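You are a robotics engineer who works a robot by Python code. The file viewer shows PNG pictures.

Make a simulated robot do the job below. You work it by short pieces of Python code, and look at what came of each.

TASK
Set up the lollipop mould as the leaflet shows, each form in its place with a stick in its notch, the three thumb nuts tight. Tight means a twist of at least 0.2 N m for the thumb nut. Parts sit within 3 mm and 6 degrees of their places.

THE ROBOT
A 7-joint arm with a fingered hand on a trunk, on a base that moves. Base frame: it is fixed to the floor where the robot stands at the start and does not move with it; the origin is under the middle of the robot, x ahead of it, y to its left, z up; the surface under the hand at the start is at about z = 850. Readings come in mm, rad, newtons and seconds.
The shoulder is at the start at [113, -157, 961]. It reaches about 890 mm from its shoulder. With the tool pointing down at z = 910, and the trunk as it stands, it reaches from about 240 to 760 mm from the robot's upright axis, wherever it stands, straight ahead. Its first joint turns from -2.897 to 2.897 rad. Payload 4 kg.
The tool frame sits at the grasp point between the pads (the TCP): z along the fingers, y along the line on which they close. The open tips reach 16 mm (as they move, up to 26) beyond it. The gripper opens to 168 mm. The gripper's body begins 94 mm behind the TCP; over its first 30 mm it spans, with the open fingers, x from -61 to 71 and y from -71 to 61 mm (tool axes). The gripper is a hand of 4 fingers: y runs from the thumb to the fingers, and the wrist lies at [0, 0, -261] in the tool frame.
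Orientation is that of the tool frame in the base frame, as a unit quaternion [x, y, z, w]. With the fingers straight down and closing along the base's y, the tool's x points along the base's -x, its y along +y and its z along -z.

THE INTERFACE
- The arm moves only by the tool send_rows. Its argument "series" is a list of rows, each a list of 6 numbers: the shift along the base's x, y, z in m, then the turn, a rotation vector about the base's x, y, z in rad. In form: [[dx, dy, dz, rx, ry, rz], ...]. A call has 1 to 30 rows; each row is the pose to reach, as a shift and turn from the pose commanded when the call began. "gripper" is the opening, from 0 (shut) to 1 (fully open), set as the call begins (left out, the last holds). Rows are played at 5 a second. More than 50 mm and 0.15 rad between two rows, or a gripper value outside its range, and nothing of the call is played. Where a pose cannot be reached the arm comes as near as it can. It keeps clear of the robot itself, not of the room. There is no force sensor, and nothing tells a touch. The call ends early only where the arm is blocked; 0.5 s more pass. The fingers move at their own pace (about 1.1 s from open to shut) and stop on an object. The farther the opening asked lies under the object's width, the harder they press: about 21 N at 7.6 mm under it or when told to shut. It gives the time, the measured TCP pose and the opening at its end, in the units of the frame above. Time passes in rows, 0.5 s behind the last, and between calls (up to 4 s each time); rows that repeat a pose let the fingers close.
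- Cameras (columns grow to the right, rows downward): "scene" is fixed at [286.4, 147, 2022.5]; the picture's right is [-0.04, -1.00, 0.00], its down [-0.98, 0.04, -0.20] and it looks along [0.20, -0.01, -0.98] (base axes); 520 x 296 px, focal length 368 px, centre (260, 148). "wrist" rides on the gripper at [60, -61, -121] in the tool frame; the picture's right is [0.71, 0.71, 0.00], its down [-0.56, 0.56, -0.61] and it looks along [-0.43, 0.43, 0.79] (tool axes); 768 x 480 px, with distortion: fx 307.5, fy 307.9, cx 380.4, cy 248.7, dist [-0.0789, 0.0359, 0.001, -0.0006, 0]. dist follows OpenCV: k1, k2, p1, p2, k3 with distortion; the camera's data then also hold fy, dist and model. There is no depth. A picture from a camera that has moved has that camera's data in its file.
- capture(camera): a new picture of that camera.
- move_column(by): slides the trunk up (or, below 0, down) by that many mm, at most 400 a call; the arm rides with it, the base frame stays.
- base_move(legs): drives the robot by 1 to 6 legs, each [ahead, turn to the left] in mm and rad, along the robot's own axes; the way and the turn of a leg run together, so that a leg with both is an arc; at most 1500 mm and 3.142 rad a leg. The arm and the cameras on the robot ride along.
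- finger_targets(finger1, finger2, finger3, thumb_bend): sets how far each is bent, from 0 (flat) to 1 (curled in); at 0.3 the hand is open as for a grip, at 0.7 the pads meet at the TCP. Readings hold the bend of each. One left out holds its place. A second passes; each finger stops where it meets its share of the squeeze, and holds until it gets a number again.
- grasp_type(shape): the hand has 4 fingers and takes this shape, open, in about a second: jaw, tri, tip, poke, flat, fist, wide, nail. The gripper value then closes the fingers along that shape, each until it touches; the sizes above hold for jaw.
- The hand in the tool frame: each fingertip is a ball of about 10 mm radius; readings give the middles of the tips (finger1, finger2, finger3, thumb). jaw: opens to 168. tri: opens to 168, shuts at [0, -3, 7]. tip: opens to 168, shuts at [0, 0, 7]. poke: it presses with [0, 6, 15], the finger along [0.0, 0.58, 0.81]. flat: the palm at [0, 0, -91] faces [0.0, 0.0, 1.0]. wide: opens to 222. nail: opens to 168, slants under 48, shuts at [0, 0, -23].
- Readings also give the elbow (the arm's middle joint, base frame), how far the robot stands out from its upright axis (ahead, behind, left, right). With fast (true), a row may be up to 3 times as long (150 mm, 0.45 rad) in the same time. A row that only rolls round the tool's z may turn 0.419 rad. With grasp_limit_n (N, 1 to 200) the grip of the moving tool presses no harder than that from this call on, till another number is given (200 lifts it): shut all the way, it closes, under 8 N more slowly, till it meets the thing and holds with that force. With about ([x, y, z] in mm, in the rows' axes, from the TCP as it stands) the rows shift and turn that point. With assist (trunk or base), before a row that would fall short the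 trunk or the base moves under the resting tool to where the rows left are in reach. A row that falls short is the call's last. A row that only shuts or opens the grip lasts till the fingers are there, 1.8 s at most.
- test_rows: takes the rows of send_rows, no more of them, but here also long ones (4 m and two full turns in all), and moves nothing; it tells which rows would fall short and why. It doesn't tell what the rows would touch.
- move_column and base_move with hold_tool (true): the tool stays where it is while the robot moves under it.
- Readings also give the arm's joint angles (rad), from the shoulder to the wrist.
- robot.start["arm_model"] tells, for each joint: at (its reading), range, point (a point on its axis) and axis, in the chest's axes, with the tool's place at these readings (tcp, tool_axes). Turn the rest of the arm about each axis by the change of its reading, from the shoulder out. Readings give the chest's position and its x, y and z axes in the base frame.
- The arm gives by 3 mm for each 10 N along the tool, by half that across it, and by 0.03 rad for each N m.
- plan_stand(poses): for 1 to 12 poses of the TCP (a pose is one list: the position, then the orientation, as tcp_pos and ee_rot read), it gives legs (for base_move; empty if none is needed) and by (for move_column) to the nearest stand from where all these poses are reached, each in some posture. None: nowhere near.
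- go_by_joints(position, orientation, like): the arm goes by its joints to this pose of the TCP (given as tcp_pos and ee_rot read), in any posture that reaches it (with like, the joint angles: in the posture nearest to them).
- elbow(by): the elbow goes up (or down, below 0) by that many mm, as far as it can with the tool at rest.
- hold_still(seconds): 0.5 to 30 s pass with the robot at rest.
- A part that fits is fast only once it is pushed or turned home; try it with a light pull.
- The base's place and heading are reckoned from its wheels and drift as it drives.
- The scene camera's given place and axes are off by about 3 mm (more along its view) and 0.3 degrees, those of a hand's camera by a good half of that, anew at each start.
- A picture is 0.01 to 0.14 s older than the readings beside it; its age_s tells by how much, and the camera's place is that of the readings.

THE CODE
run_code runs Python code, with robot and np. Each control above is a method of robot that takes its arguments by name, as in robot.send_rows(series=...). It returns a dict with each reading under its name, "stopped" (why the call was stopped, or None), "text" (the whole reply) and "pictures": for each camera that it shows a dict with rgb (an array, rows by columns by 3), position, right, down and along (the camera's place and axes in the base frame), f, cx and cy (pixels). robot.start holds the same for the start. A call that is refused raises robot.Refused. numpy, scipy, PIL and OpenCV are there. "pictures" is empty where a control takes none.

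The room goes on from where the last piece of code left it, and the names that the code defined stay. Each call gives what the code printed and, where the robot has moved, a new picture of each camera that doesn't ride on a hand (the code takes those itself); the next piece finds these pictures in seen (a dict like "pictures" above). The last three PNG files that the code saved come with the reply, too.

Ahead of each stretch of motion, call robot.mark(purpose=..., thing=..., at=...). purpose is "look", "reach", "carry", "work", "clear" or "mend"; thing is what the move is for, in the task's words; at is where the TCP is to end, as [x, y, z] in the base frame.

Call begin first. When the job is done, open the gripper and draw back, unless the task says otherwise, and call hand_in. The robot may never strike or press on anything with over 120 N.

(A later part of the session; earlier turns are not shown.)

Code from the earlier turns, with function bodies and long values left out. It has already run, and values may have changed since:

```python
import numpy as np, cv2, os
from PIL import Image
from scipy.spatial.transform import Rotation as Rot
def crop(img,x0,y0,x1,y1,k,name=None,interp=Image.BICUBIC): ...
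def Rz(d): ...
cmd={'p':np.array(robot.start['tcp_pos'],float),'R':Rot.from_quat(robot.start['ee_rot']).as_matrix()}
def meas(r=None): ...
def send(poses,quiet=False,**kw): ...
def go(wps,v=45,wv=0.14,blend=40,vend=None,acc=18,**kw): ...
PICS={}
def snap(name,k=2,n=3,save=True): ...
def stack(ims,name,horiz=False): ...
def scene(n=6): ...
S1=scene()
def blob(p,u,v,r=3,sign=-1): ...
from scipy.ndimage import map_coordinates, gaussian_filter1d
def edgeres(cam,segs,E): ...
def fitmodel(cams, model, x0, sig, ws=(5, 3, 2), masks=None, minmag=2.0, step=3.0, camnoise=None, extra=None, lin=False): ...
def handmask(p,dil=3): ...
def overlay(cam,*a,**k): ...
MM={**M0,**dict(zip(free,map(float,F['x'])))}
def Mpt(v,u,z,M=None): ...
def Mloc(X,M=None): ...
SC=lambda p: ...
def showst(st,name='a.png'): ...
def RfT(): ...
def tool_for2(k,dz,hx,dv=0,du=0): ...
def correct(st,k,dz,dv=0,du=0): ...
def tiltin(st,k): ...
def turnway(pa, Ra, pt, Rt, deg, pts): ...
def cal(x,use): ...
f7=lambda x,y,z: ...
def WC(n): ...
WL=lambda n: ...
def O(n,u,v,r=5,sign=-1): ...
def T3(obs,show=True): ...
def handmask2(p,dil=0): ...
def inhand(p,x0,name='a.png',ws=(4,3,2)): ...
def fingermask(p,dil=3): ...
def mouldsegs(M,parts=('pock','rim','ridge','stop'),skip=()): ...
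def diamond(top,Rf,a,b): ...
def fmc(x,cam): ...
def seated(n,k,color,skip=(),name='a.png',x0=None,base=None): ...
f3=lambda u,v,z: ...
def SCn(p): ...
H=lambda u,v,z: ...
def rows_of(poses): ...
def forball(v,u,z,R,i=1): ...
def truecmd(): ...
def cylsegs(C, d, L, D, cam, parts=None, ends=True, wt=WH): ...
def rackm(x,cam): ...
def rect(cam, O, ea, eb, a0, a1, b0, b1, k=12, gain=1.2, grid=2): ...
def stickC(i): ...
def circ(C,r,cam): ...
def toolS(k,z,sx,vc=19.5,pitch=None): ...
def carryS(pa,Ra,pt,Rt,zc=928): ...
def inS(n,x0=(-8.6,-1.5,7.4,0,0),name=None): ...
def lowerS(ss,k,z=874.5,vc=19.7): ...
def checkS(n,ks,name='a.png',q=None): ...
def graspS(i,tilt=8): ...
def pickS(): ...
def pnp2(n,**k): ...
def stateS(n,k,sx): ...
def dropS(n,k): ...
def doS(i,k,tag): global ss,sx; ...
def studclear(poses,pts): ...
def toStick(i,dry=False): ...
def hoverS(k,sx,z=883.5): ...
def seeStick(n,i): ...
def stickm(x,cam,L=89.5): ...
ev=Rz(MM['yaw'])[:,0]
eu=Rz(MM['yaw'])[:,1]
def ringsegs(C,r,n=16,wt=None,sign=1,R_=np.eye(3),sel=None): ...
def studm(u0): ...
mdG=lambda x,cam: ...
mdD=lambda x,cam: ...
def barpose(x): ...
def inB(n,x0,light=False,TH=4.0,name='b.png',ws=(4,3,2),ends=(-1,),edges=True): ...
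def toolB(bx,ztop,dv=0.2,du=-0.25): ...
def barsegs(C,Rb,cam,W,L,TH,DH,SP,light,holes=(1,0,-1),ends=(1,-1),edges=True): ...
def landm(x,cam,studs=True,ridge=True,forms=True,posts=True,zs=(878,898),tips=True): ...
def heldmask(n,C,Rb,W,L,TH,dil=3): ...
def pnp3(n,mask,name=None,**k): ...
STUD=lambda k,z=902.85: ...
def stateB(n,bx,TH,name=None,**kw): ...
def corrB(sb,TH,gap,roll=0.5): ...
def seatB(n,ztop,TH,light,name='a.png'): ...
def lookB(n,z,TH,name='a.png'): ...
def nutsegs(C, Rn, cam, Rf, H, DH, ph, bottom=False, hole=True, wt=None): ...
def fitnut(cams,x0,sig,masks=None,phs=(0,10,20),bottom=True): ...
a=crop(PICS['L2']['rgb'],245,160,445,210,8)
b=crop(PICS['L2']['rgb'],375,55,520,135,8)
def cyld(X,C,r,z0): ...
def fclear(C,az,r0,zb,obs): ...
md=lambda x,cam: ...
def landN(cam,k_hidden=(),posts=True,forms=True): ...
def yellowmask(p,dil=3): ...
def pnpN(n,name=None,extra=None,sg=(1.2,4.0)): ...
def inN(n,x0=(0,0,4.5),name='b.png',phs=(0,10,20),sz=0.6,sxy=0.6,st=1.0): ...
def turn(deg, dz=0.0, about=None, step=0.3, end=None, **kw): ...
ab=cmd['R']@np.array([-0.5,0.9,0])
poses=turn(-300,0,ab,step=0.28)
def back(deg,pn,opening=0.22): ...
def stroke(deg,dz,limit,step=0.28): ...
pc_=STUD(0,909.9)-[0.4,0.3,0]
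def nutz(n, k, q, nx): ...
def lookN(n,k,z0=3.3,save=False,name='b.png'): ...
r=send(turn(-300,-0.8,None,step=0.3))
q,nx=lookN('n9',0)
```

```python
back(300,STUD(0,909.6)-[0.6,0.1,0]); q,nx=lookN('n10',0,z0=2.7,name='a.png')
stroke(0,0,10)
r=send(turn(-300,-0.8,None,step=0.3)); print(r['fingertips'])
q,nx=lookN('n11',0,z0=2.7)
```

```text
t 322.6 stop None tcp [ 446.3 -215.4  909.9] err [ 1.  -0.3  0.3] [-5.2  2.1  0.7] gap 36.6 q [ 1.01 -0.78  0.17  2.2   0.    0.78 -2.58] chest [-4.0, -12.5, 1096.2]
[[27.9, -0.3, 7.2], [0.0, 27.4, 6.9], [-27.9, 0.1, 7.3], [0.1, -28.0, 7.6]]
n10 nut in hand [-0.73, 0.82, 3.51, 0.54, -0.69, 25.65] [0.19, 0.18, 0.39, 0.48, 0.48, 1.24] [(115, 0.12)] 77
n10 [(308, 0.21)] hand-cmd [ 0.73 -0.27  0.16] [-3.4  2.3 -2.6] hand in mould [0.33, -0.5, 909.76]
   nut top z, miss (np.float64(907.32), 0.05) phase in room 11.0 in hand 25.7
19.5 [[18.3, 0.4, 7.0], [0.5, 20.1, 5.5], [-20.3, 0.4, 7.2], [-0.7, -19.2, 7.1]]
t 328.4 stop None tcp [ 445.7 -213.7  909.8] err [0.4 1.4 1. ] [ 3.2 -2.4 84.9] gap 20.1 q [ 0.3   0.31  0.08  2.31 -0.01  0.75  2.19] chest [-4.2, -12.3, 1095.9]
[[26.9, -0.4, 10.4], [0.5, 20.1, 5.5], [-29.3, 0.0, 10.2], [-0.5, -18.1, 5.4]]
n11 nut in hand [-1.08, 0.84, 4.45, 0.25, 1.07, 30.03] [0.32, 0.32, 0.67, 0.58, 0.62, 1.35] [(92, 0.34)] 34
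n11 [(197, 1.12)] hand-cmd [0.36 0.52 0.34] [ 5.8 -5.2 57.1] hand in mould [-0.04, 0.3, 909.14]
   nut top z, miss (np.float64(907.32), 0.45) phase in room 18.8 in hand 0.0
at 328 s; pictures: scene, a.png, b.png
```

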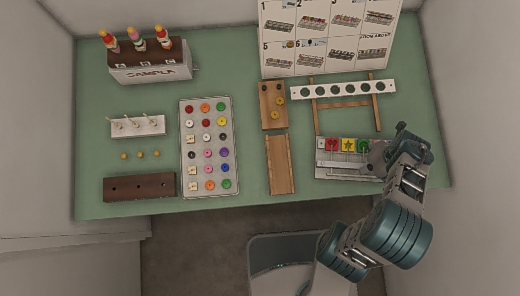

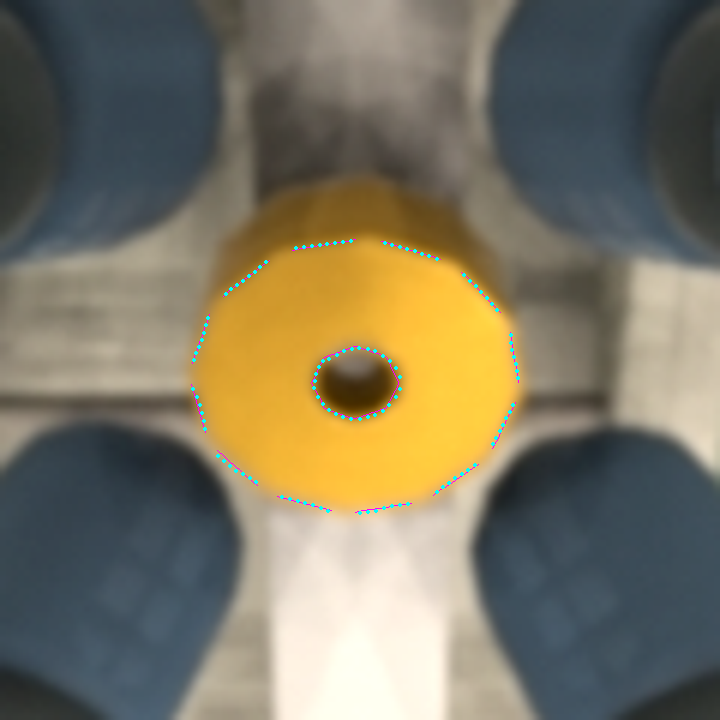

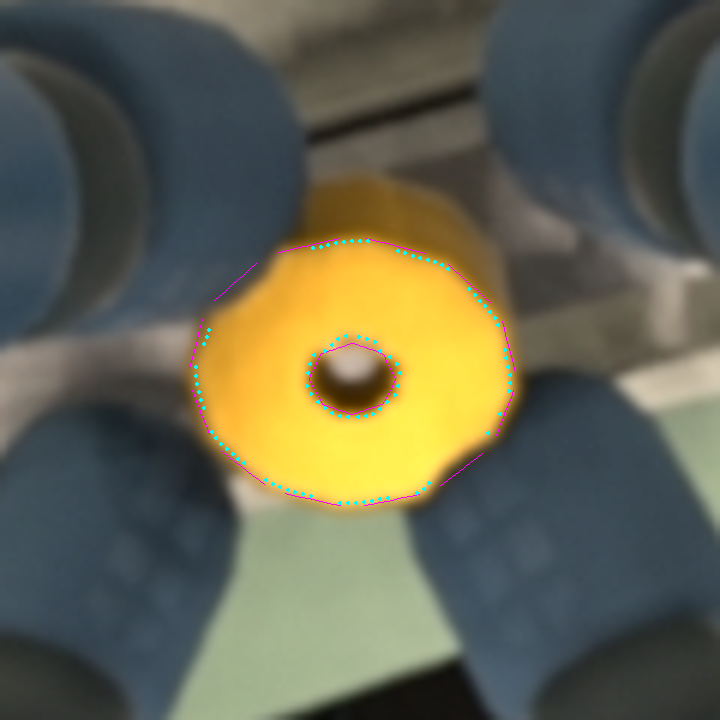

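```python
robot.mark(purpose='mend',thing='thumb nut',at=[float(x) for x in cmd['p']+[0,0,5]])
r=send([(cmd['p'].copy(),Rz(2.5)@cmd['R']),(cmd['p'].copy(),Rz(5.2)@cmd['R'])]); print(r['fingertips'])
r=send([(cmd['p']+[0,0,1.0],Rz(1.5)@cmd['R']),(cmd['p']+[0,0,5],Rz(2.5)@cmd['R'])],gripper=0.22); print(r['fingertips'])
p=snap('n12')
```

```text
t 329.1 stop None tcp [ 445.5 -213.8  908.6] err [ 0.2  1.3 -0.2] [ 2.2 -3.9 23. ] gap 20.3 q [ 0.31  0.31  0.08  2.32 -0.    0.75  2.16] chest [-3.8, -12.1, 1095.9]
[[26.9, -0.4, 10.4], [0.6, 18.8, 6.1], [-27.2, 0.5, 10.3], [-0.3, -19.5, 5.8]]
t 329.9 stop None tcp [ 445.4 -216.4  913.1] err [ 0.1 -1.3 -0.7] [ 1.7 -1.1 -0.7] gap 34.8 q [ 0.31  0.3   0.07  2.31 -0.    0.77  2.14] chest [-4.0, -12.5, 1096.0]
[[31.8, -0.1, 9.3], [-0.1, 26.4, 5.8], [-32.4, -0.3, 9.3], [0.6, -27.3, 6.4]]
at 330 s; pictures: scene, n12.png
```

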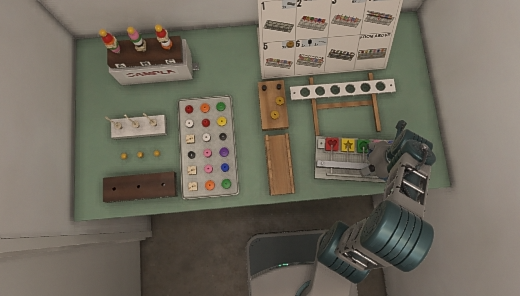

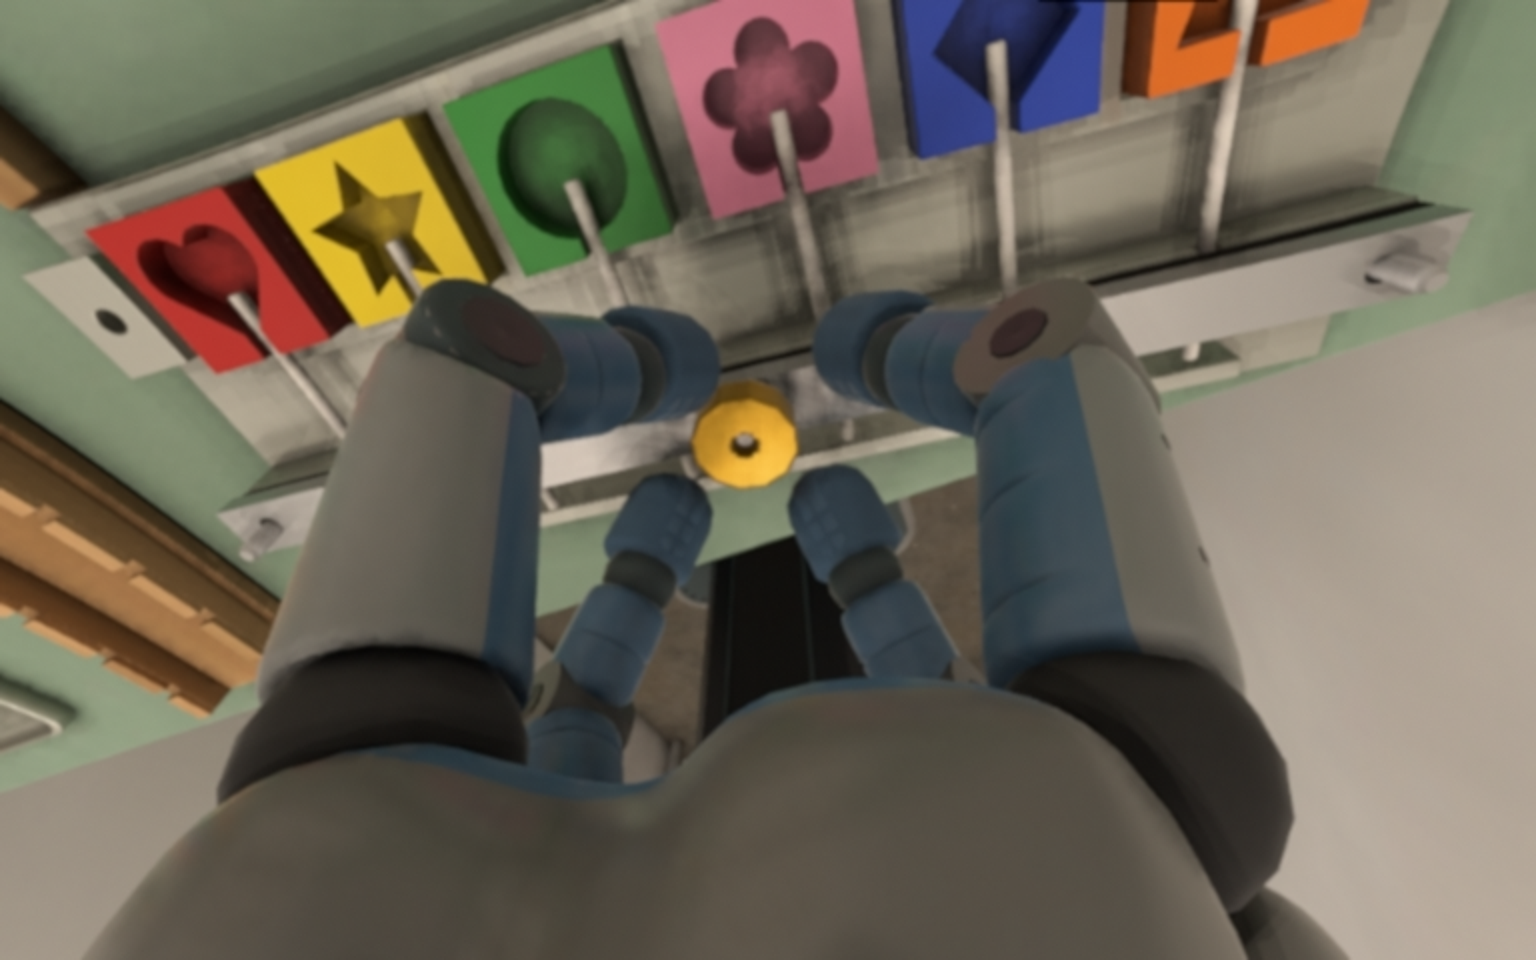

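```python
MM_b=dict(MM)
def refitMM(n,yaws=(0,),bias=(0.6,0.4,-0.2),name='a.png'):
    c0=WL(n); c0=dict(c0); c0['position']=c0['position']+np.array(bias); best=None; M0=dict(MM); mask=handmask(PICS[n],2)|yellowmask(PICS[n])
    for dy in yaws:
        MM.update(M0); MM['yaw']=M0['yaw']+dy; S0=landN(c0); O=np.array([MM['x'],MM['y'],0])
        def md(x,cam):
            R_=Rz(x[2]); t=O+[x[0],x[1],0]; return [(t+R_@(s[0]-O),t+R_@(s[1]-O),*s[2:]) for s in S0]
        f=fitmodel([c0],md,[0,0,0],[4,4,2],ws=(9,6,4,2),masks=[mask],minmag=1.0,step=6,camnoise=(0.3,2.0))
        f['score']=np.sum(np.abs(edgeres(f['cams'][0],md(f['x'],c0),f['E'][0]))<0.4); f['dy']=dy; f['S']=md(f['x'],c0); print(dy,f['x'].round(2),f['rms'],f['score'])
        if best is None or f['score']>best['score']: best=f
    MM.update(M0); MM['x']+=best['x'][0]; MM['y']+=best['x'][1]; MM['yaw']+=best['dy']+best['x'][2]
    global ev,eu
    ev=Rz(MM['yaw'])[:,0]; eu=Rz(MM['yaw'])[:,1]
    if name: overlay(best['cams'][0],best['S'],E=best['E'][0],box=(0,0,768,330),k=2,gain=1.1).save(name)
    print('mould',round(MM['x'],2),round(MM['y'],2),round(MM['yaw'],2))
refitMM('n12',yaws=(-3,-4.5))
sc=scene(); crop(sc['rgb'],250,65,450,195,7,'b.png')
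```

```text
-3 [ 0.98  1.2  -2.84] [(202, 0.51)] 83
-4.5 [ 0.27  3.33 -2.65] [(286, 0.33)] 162
mould 445.94 -211.57 -6.59
at 330 s; pictures: a.png, b.png
```

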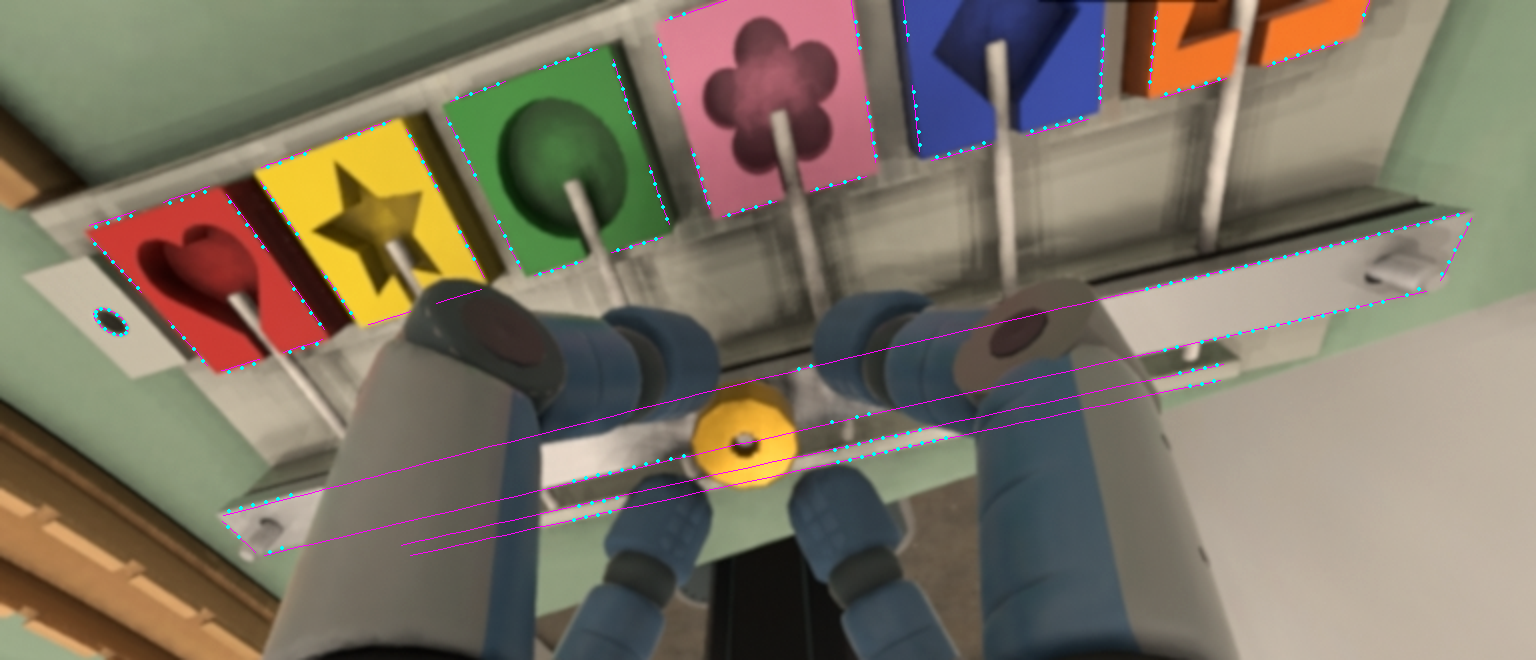

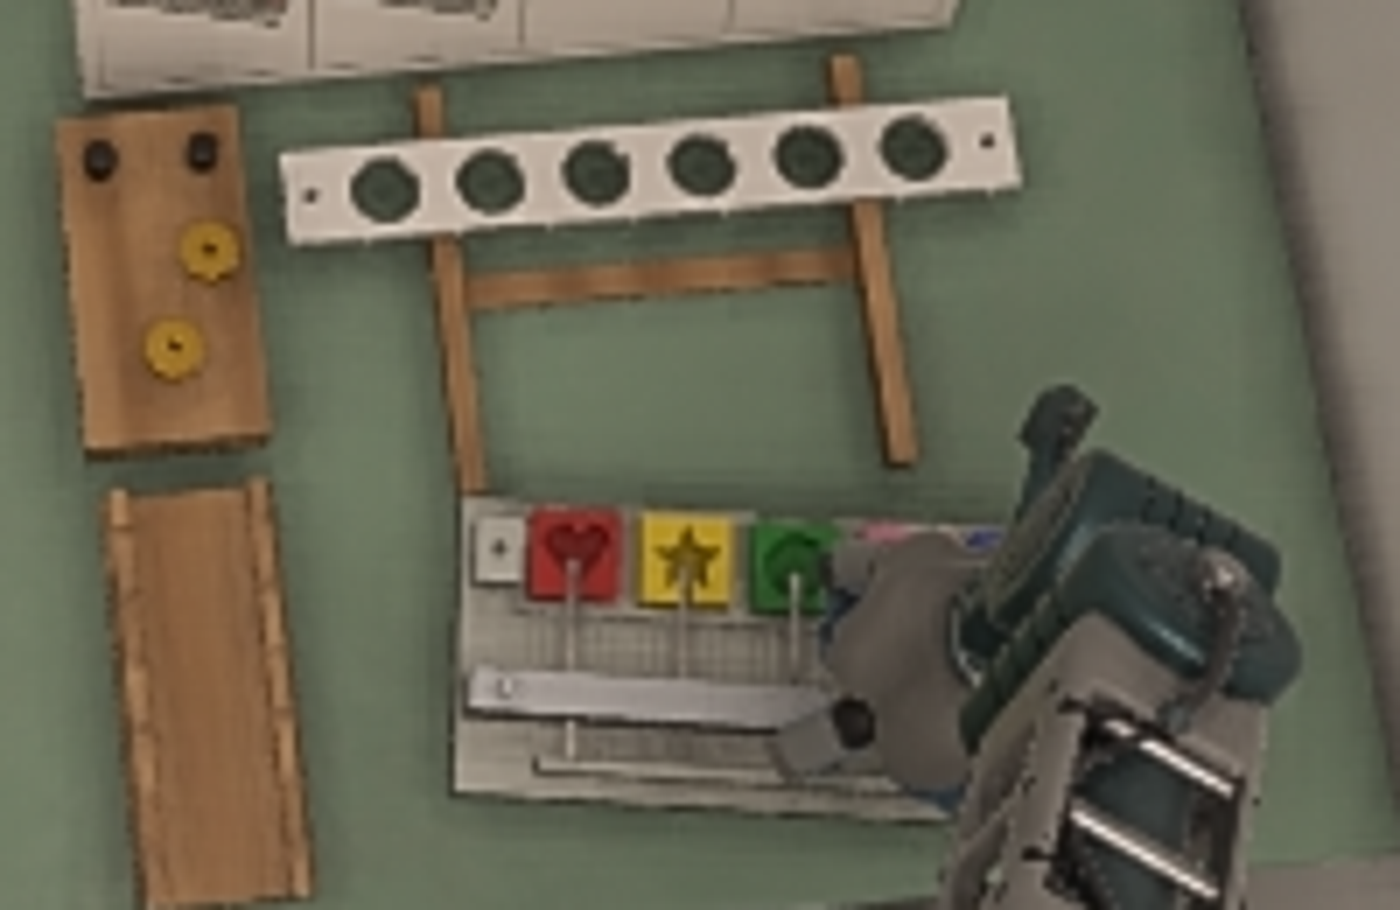

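```python
nx=inN('n12',(-1,-2,6.5),sxy=2,sz=2); q=pnpN('n12'); print(nutz('n12',0,q,nx),Mloc(q['tp']+q['tR']@nx[:3]))
ims=[]
for n in ('n7','n8','n9','n10','n11','n12'):
    u,v=blob(PICS[n],378,228,6) if n!='n12' else blob(PICS[n],372,222,6); u,v=int(round(u)),int(round(v))
    ims.append(crop(np.clip(PICS[n]['rgb']*1.3,0,255).astype(np.uint8),u-13,v-13,u+13,v+13,10))
stack(ims,'c.png',horiz=True)
a=SC['rgb'].astype(float); b=sc['rgb'].astype(float)
Image.fromarray(np.concatenate([a[65:145,250:410],b[65:145,250:410]],0).astype(np.uint8)).resize((1280,1280),Image.BICUBIC).save('a.png')
for u,v in ((294.2,92.8),(391,85),(305,92),(380.5,86)):
    print(np.round(blob(SC,u,v,2 if u in(294.2,391) else 6),2),np.round(blob(sc,u,v,2 if u in(294.2,391) else 6),2))
```

```text
n12 nut in hand [-5.3, 0.39, 13.26, 0.42, 0.49, 23.12] [0.24, 0.23, 0.52, 0.51, 0.53, 1.36] [(109, 0.11)] 69
n12 [(439, 0.32)] hand-cmd [0.28 0.03 0.02] [ 2.4  3.2 -0.3] hand in mould [0.02, -3.55, 913.82]
(np.float64(905.71), 0.02) [-2.99413669e+00  8.78322532e-01  9.00583197e+02]
Traceback (most recent call last):
  File "code187", line 7, in <module>
    a=SC['rgb'].astype(float); b=sc['rgb'].astype(float)
      ~~^^^^^^^
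TypeError: 'function' object is not subscriptable
at 330 s; pictures: b.png, c.png
```

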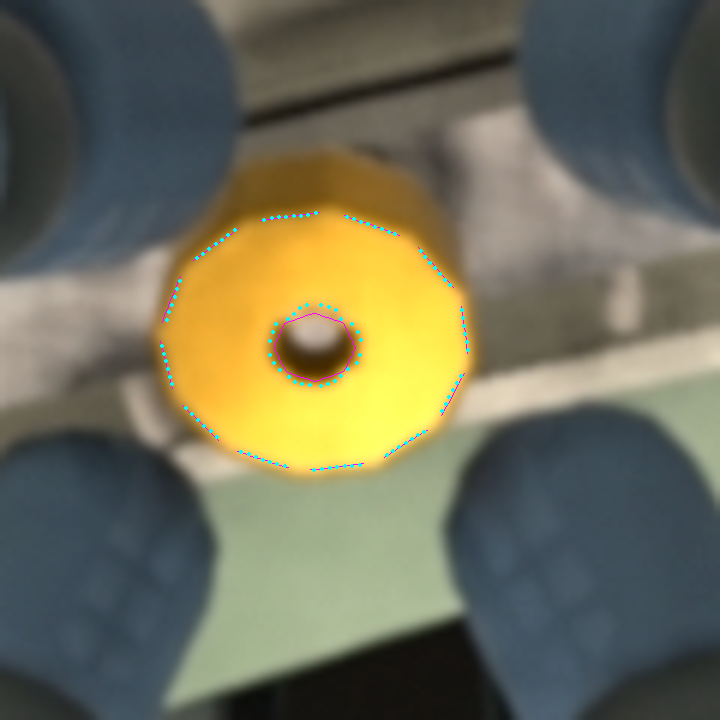

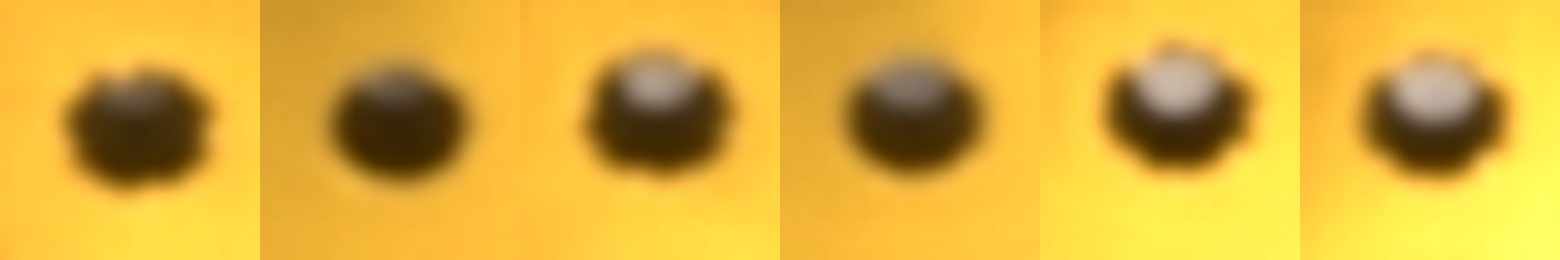

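```python
q=pnpN('n11'); c=q['cams'][0]; T=np.array(PICS['n11']['tips']); W=[q['tp']+q['tR']@t for t in T]
for w in W: print(Mloc(w).round(1))
S=landN(c)[-22:]+sum([circ(w,10,c) for w in W],[])
overlay(c,S,box=(280,130,490,310),k=6,gain=1.5,pts=W).save('a.png')
a=SCn['rgb'].astype(float) if isinstance(SCn,dict) else None
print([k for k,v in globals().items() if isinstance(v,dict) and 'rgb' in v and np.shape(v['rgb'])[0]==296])
```

```text
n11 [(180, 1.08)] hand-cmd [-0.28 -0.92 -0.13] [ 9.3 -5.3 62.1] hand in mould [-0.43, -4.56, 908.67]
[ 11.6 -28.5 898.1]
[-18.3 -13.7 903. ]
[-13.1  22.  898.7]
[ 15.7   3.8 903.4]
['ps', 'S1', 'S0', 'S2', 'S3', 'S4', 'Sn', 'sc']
at 330 s; pictures: a.png
```

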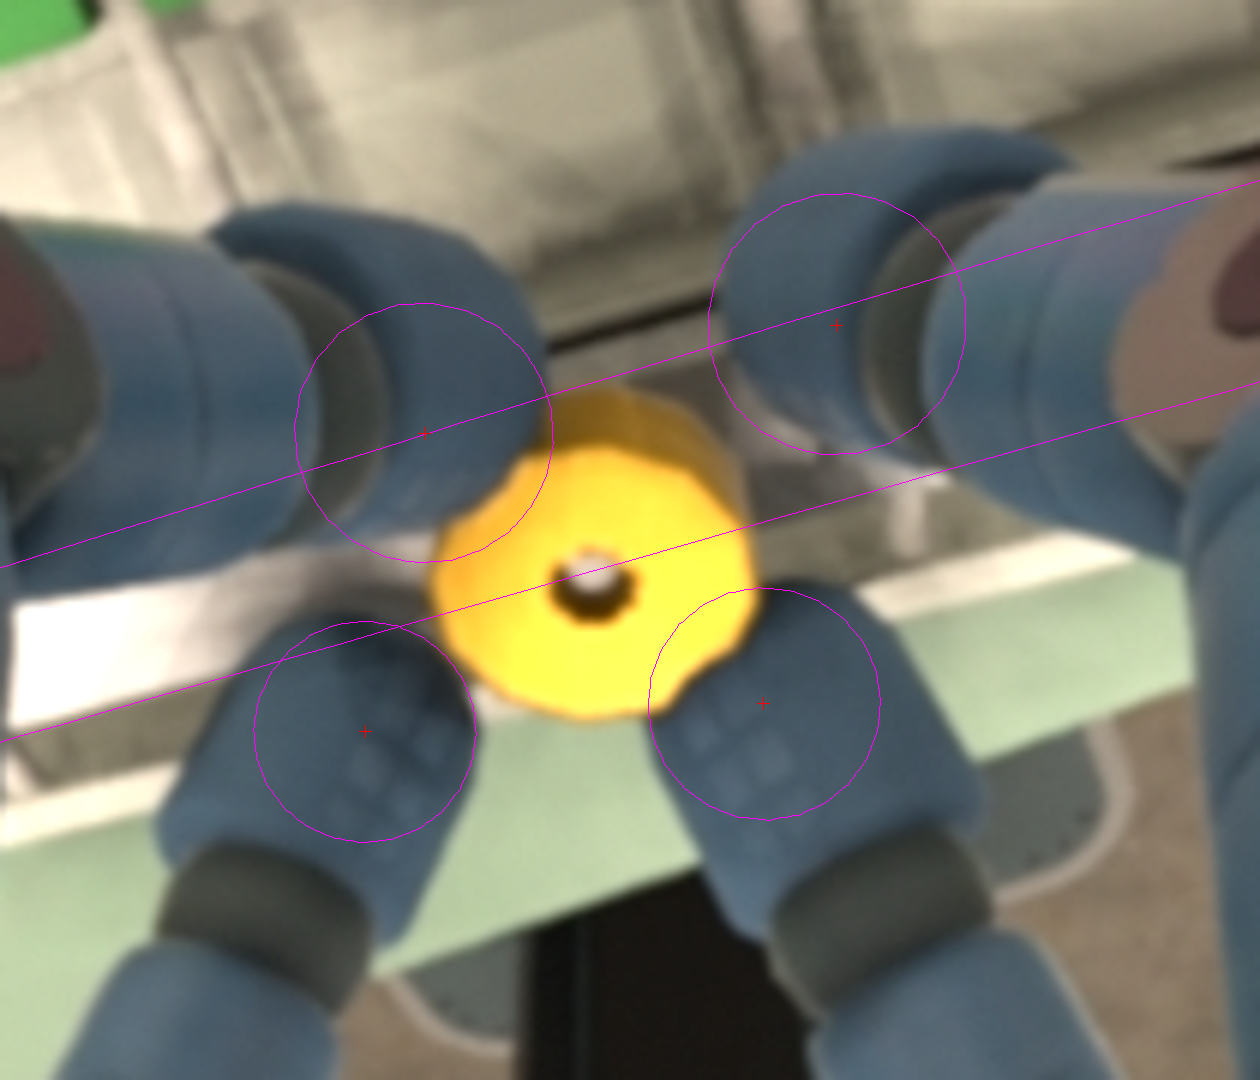

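```python
a=S1['rgb'].astype(float); b=sc['rgb'].astype(float)
Image.fromarray(np.concatenate([a[65:145,250:410],b[65:145,250:410]],0).astype(np.uint8)).resize((1280,1280),Image.BICUBIC).save('a.png')
for u,v,r_ in ((294.2,92.8,2),(391,85,2),(305,92,6),(380.5,86,6)):
    print(np.round(blob(S1,u,v,r_),2),np.round(blob(sc,u,v,r_),2))
```

```text
[293.27  93.9 ] [293.86  92.52]
[390.35  85.39] [390.57  84.7 ]
[309.14  87.82] [304.61  91.73]
[379.58  86.22] [379.99  85.8 ]
at 330 s; pictures: a.png
```

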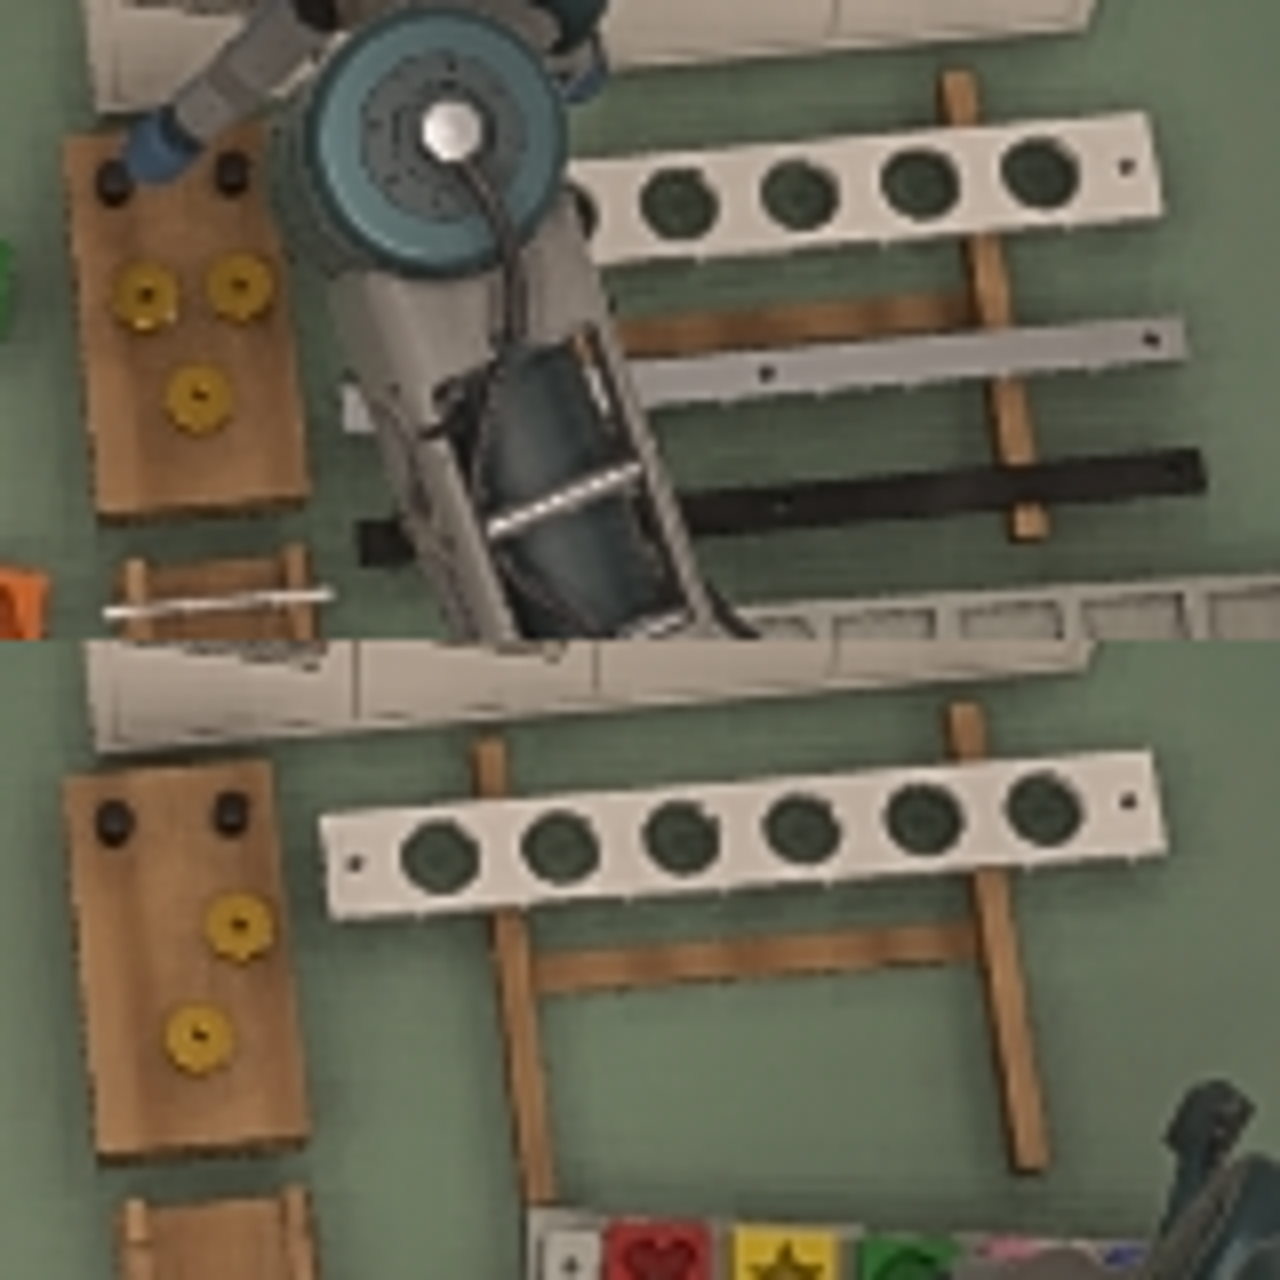

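```python
robot.mark(purpose='work',thing='thumb nut',at=[float(x) for x in STUD(0,910.6)])
pn=STUD(0,910.6)-[0.4,0.2,0]; Rn=Rz(23.5)@cmd['R']
r=go([(pn,Rn)],wv=0.12); print(r['fingertips'])
q,nx=lookN('n13',0,z0=4.8,name=None)
stroke(0,0,10); q,nx=lookN('n14',0,z0=4.8,name='a.png')
R0_=cmd['R'].copy()
r=send([(cmd['p'].copy(),Rz(-1.2)@R0_),(cmd['p'].copy(),Rz(-2.5)@R0_)]); print(r['fingertips'])
q,nx=lookN('n15',0,z0=4.8)
```

```text
t 331.4 stop None tcp [ 445.5 -213.6  911.4] err [-0.2 -1.7  0.8] [-3.   3.3  2.1] gap 37.4 q [0.38 0.17 0.06 2.33 0.   0.76 1.78] chest [-4.1, -12.4, 1095.7]
[[29.0, 0.0, 5.9], [-0.3, 28.2, 5.9], [-28.4, 0.2, 7.7], [0.5, -27.3, 7.1]]
n13 nut in hand [-0.86, 1.8, 8.18, 0.71, 0.74, 29.19] [0.21, 0.21, 0.46, 0.49, 0.49, 1.33] [(110, 0.16)] 64
n13 [(469, 0.32)] hand-cmd [-0.28  0.61  0.13] [-1.5  1.   2.2] hand in mould [-0.52, 0.2, 910.73]
   nut top z, miss (np.float64(906.43), 0.24) phase in room 16.0 in hand 29.2
22.8 [[22.0, 0.1, 6.7], [0.1, 22.1, 6.0], [-19.5, -0.2, 5.9], [0.2, -19.2, 6.0]]
n14 nut in hand [-0.12, 1.99, 6.42, 1.58, 1.14, 29.17] [0.27, 0.31, 0.62, 0.64, 0.64, 1.89] [(81, 0.3)] 32
n14 [(469, 0.31)] hand-cmd [ 0.07  1.62 -0.33] [-1.   0.4  2. ] hand in mould [-0.29, 1.24, 910.27]
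   nut top z, miss (np.float64(906.53), 0.12) phase in room 16.0 in hand 29.2
t 333.8 stop None tcp [ 446.  -211.4  910.4] err [ 0.3  0.5 -0.2] [1.6 3.7 4.5] gap 22.9 q [ 0.38  0.18  0.06  2.33 -0.    0.76  1.82] chest [-3.7, -12.2, 1095.7]
[[21.0, 0.2, 6.5], [-0.6, 20.5, 6.6], [-19.5, -0.2, 5.9], [0.2, -19.2, 6.0]]
n15 nut in hand [-0.3, 1.84, 6.42, 1.05, 1.27, 4.3] [0.28, 0.32, 0.64, 0.66, 0.66, 1.93] [(75, 0.28)] 27
n15 [(466, 0.3)] hand-cmd [ 0.17  1.21 -0.33] [3.1 0.8 7.5] hand in mould [-0.15, 0.85, 910.27]
   nut top z, miss (np.float64(906.5), 0.05) phase in room 18.9 in hand 4.3
at 334 s; pictures: scene, a.png, b.png
```

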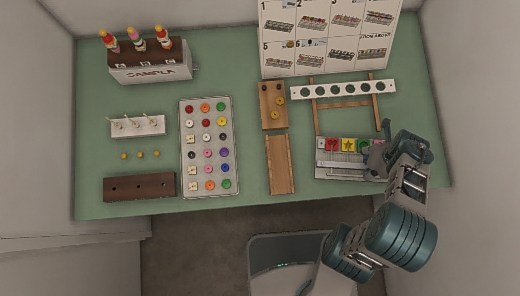

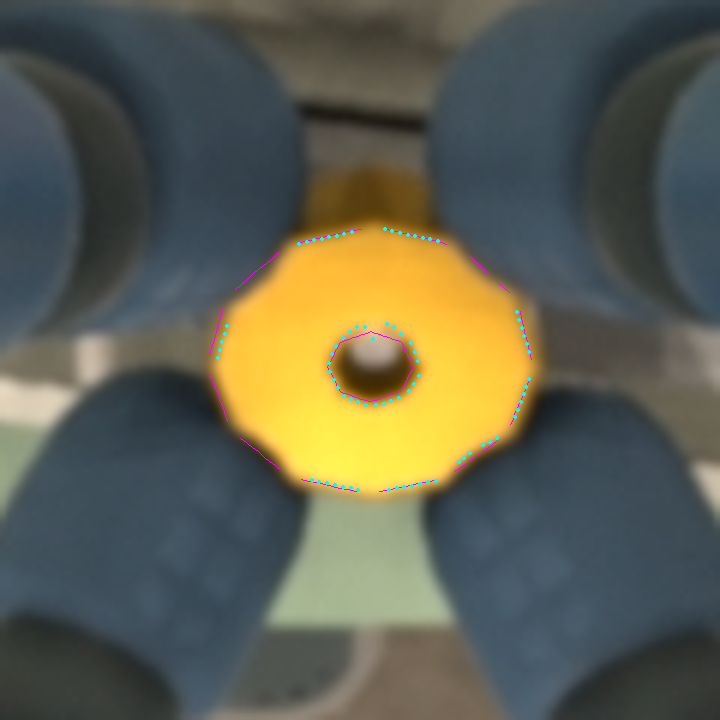

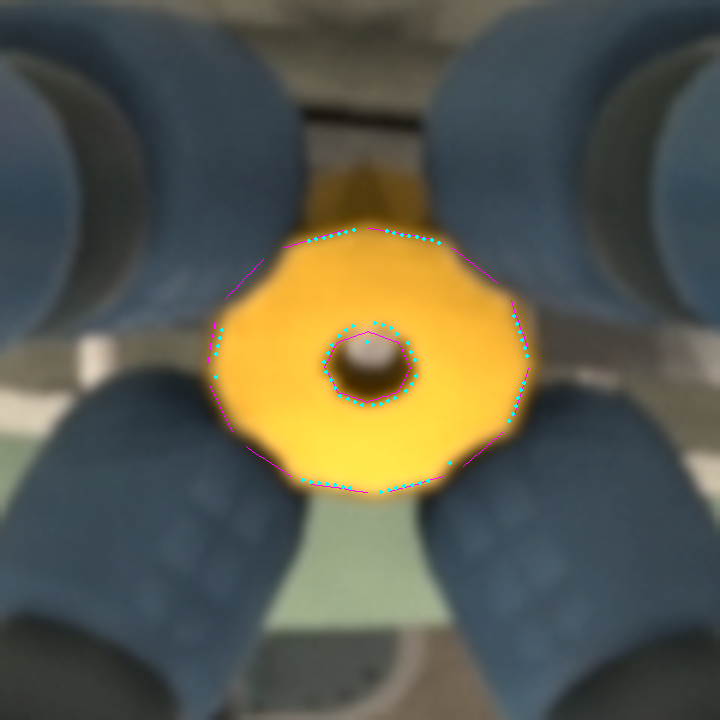

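```python
r=send([(cmd['p'].copy(),Rz(-5)@R0_),(cmd['p'].copy(),Rz(-7.5)@R0_)]); print(r['fingertips'])
q,nx=lookN('n16',0,z0=4.8,name=None)
stack([crop(np.clip(PICS[n]['rgb']*1.25,0,255).astype(np.uint8),345,185,420,255,7) for n in ('n14','n15','n16')],'a.png',horiz=True)
```

```text
t 334.5 stop None tcp [ 446.2 -211.5  910.2] err [ 0.5  0.4 -0.4] [4.5 0.1 8.5] gap 23.5 q [ 0.36  0.21  0.06  2.32 -0.01  0.76  1.9 ] chest [-4.1, -12.2, 1095.8]
[[21.0, 0.2, 6.5], [-0.6, 20.5, 6.6], [-19.5, -0.2, 5.9], [0.2, -19.2, 6.0]]
n16 nut in hand [-0.04, 1.69, 5.72, 0.16, 0.36, -1.25] [0.33, 0.35, 0.7, 0.73, 0.66, 1.61] [(77, 0.43)] 21
n16 [(494, 0.37)] hand-cmd [ 0.59  1.12 -0.43] [ 6.   1.2 13.6] hand in mould [0.29, 0.81, 910.17]
   nut top z, miss (np.float64(906.12), 0.2) phase in room 8.7 in hand 28.7
at 334 s; pictures: scene, a.png
```

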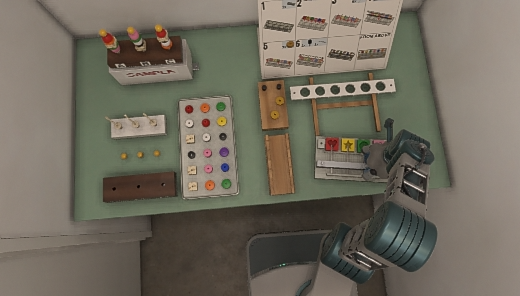

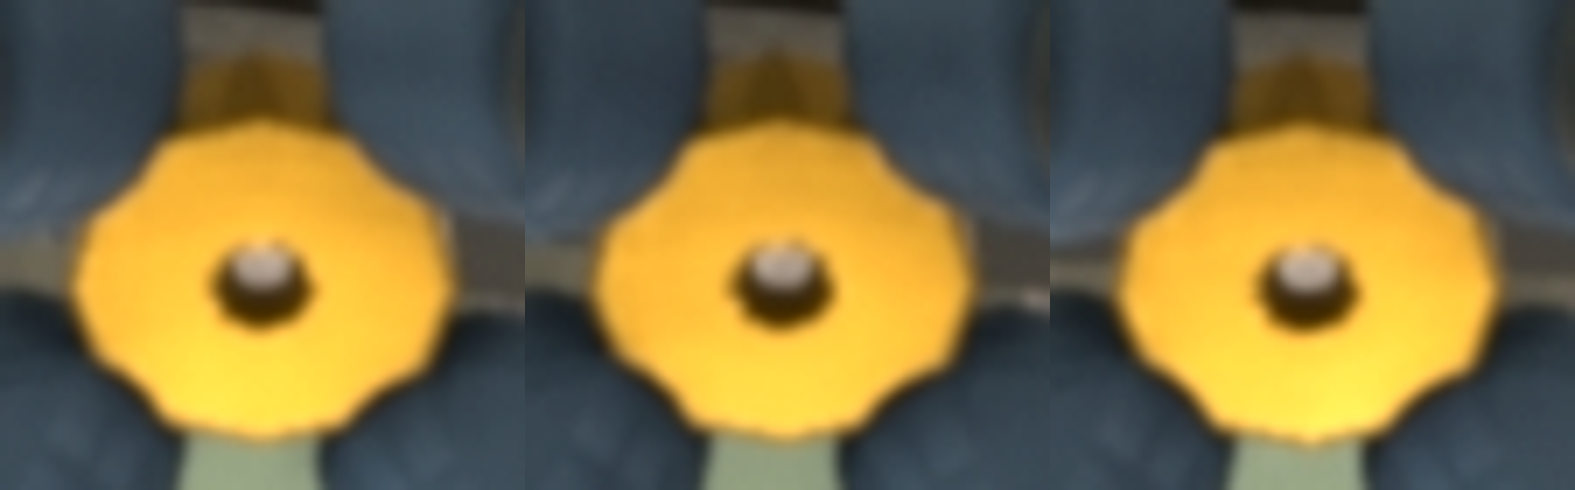

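```python
r=send([(cmd['p'].copy(),Rz(a)@R0_) for a in (-11,-14.5,-17.5)]); print(r['fingertips'])
q,nx=lookN('n17',0,z0=4.8,name=None)
stack([crop(np.clip(PICS[n]['rgb']*1.25,0,255).astype(np.uint8),345,185,420,255,7) for n in ('n14','n16','n17')],'a.png',horiz=True)
```

```text
t 335.3 stop None tcp [ 446.3 -211.5  910.3] err [ 0.6  0.4 -0.3] [-0.3 -4.5  9.5] gap 23.5 q [ 0.34  0.25  0.06  2.33 -0.    0.75  2.05] chest [-3.7, -12.3, 1095.7]
[[21.0, 0.2, 6.5], [-0.6, 20.5, 6.6], [-19.5, -0.2, 5.9], [0.2, -19.2, 6.0]]
n17 nut in hand [-0.41, 1.76, 6.32, 1.7, 1.36, 3.07] [0.27, 0.32, 0.62, 0.65, 0.66, 1.97] [(77, 0.33)] 30
n17 [(483, 0.3)] hand-cmd [ 1.15  1.32 -0.19] [ 0.6 -0.5 11.2] hand in mould [0.82, 1.07, 910.41]
   nut top z, miss (np.float64(905.75), 0.33) phase in room 2.9 in hand 3.1
at 335 s; pictures: scene, a.png
```

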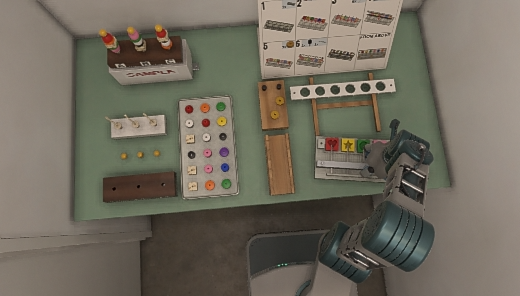

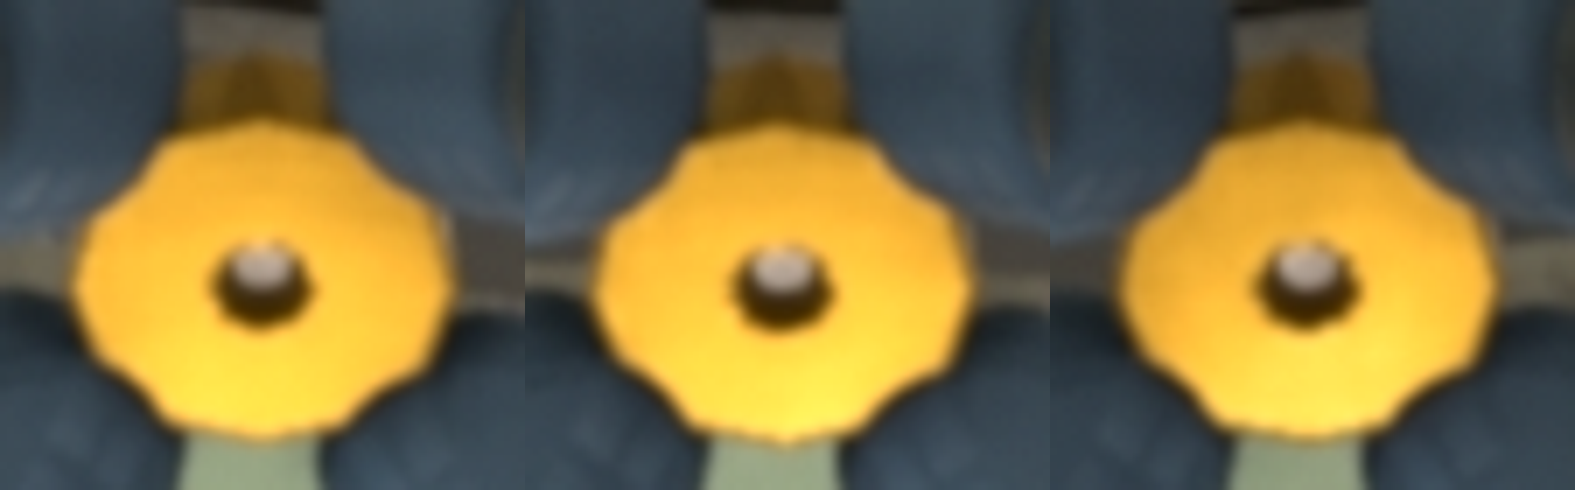

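```python
r=send([(cmd['p'].copy(),Rz(a)@R0_) for a in (-22,-28,-34,-40,-44.5,-47.5)]); print(r['fingertips'])
q,nx=lookN('n18',0,z0=4.8,name=None)
stack([crop(np.clip(PICS[n]['rgb']*1.25,0,255).astype(np.uint8),345,185,420,255,7) for n in ('n14','n17','n18')],'a.png',horiz=True)
```

```text
t 336.9 stop None tcp [ 446.8 -211.5  911.1] err [1.1 0.4 0.5] [2.8 2.8 8.3] gap 22.8 q [ 0.25  0.39  0.08  2.3  -0.    0.77  2.53] chest [-3.7, -12.5, 1095.7]
[[21.0, 0.2, 6.5], [-0.6, 20.5, 6.6], [-19.5, -0.2, 5.9], [0.2, -19.2, 6.0]]
n18 nut in hand [0.53, 1.52, 5.44, 0.46, 0.32, 6.22] [0.33, 0.34, 0.71, 0.69, 0.68, 1.51] [(72, 0.35)] 25
n18 [(355, 0.18)] hand-cmd [1.7  0.88 0.  ] [6.  9.8 8.4] hand in mould [1.41, 0.69, 910.6]
   nut top z, miss (np.float64(905.65), 0.07) phase in room 5.9 in hand 6.2
at 337 s; pictures: scene, a.png
```

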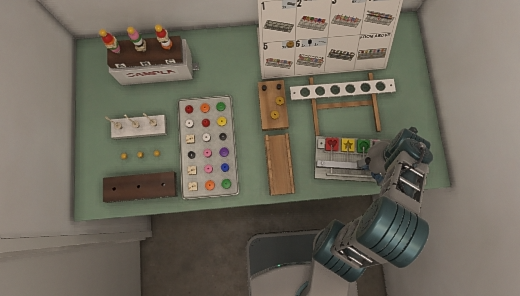

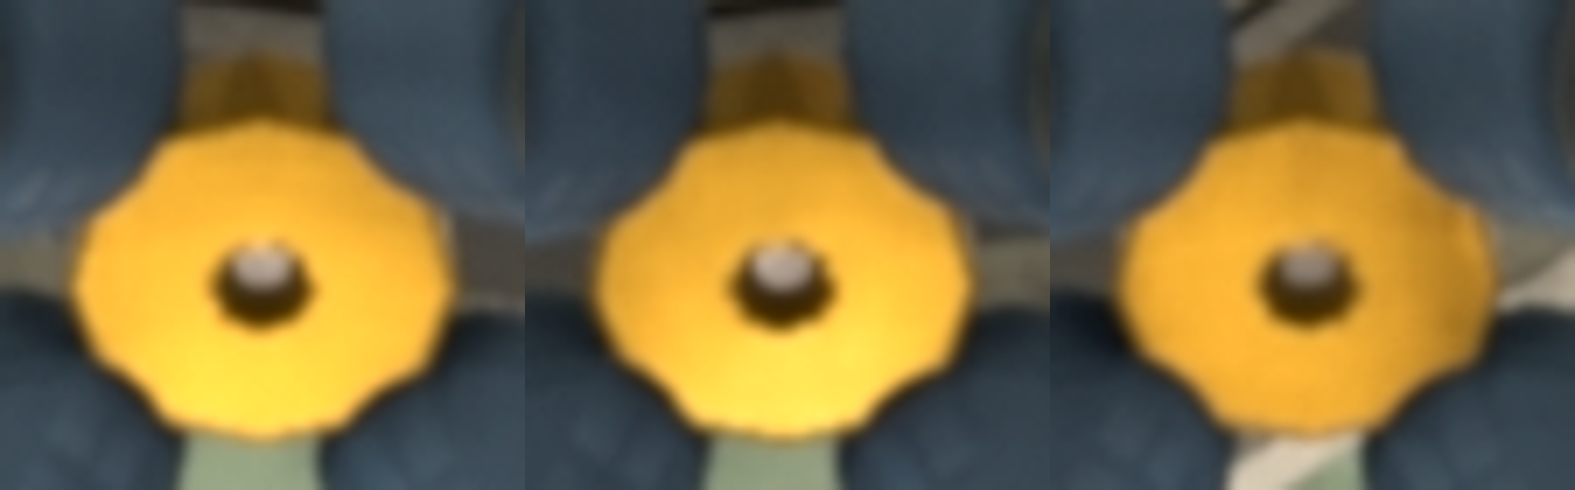

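```python
def lag(r): return 1000*Rot.from_matrix(meas(r)[1]@cmd['R'].T).as_rotvec()[2]
def tipdepth(n):
    # stud tip in the bore: distance (px) from the bore's far edge to the tip's far edge
    a=PICS[n]['rgb'].astype(float); u,v=blob(PICS[n],380,226,6); col=lambda ch:map_coordinates(a[...,ch],[np.arange(v-10,v+10,0.1),np.full(200,u)],order=3)
    b=col(2); r_=col(0); i0=np.argmax(b[:120]); i1=i0+np.argmin(np.gradient(b)[i0:i0+70]); i2=i1+np.argmax(np.gradient(r_)[i1:]); return round((i2-i1)/10,2)
print([(n,tipdepth(n)) for n in ('n7','n8','n9','n10','n11','n13','n14','n16','n17','n18')])
back(300,STUD(0,910.7)-[0.8,0.5,0]); q,nx=lookN('n19',0,z0=4.8,name='a.png'); print(tipdepth('n19'))
```

```text
[('n7', np.float64(7.3)), ('n8', np.float64(7.3)), ('n9', np.float64(6.6)), ('n10', np.float64(6.4)), ('n11', np.float64(5.5)), ('n13', np.float64(5.5)), ('n14', np.float64(5.7)), ('n16', np.float64(5.8)), ('n17', np.float64(5.7)), ('n18', np.float64(5.8))]
t 341.3 stop None tcp [ 445.3 -213.2  909.8] err [-0.  -1.  -0.9] [-3.4 -2.9  8. ] gap 37.6 q [ 1.   -0.77  0.15  2.21  0.    0.78 -2.3 ] chest [-4.0, -12.5, 1095.8]
[[27.6, -0.7, 6.7], [0.0, 27.8, 5.8], [-28.0, 0.0, 7.3], [0.1, -28.0, 6.5]]
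n19 nut in hand [-0.15, -0.14, 4.68, 0.52, -0.44, 30.55] [0.2, 0.2, 0.43, 0.47, 0.48, 1.22] [(117, 0.1)] 89
n19 [(294, 0.23)] hand-cmd [ 0.51 -0.05  0.42] [ 2.3  8.2 10.5] hand in mould [-0.03, -0.71, 911.12]
   nut top z, miss (np.float64(905.53), 0.02) phase in room 0.4 in hand 0.6
5.4
at 341 s; pictures: scene, a.png
```

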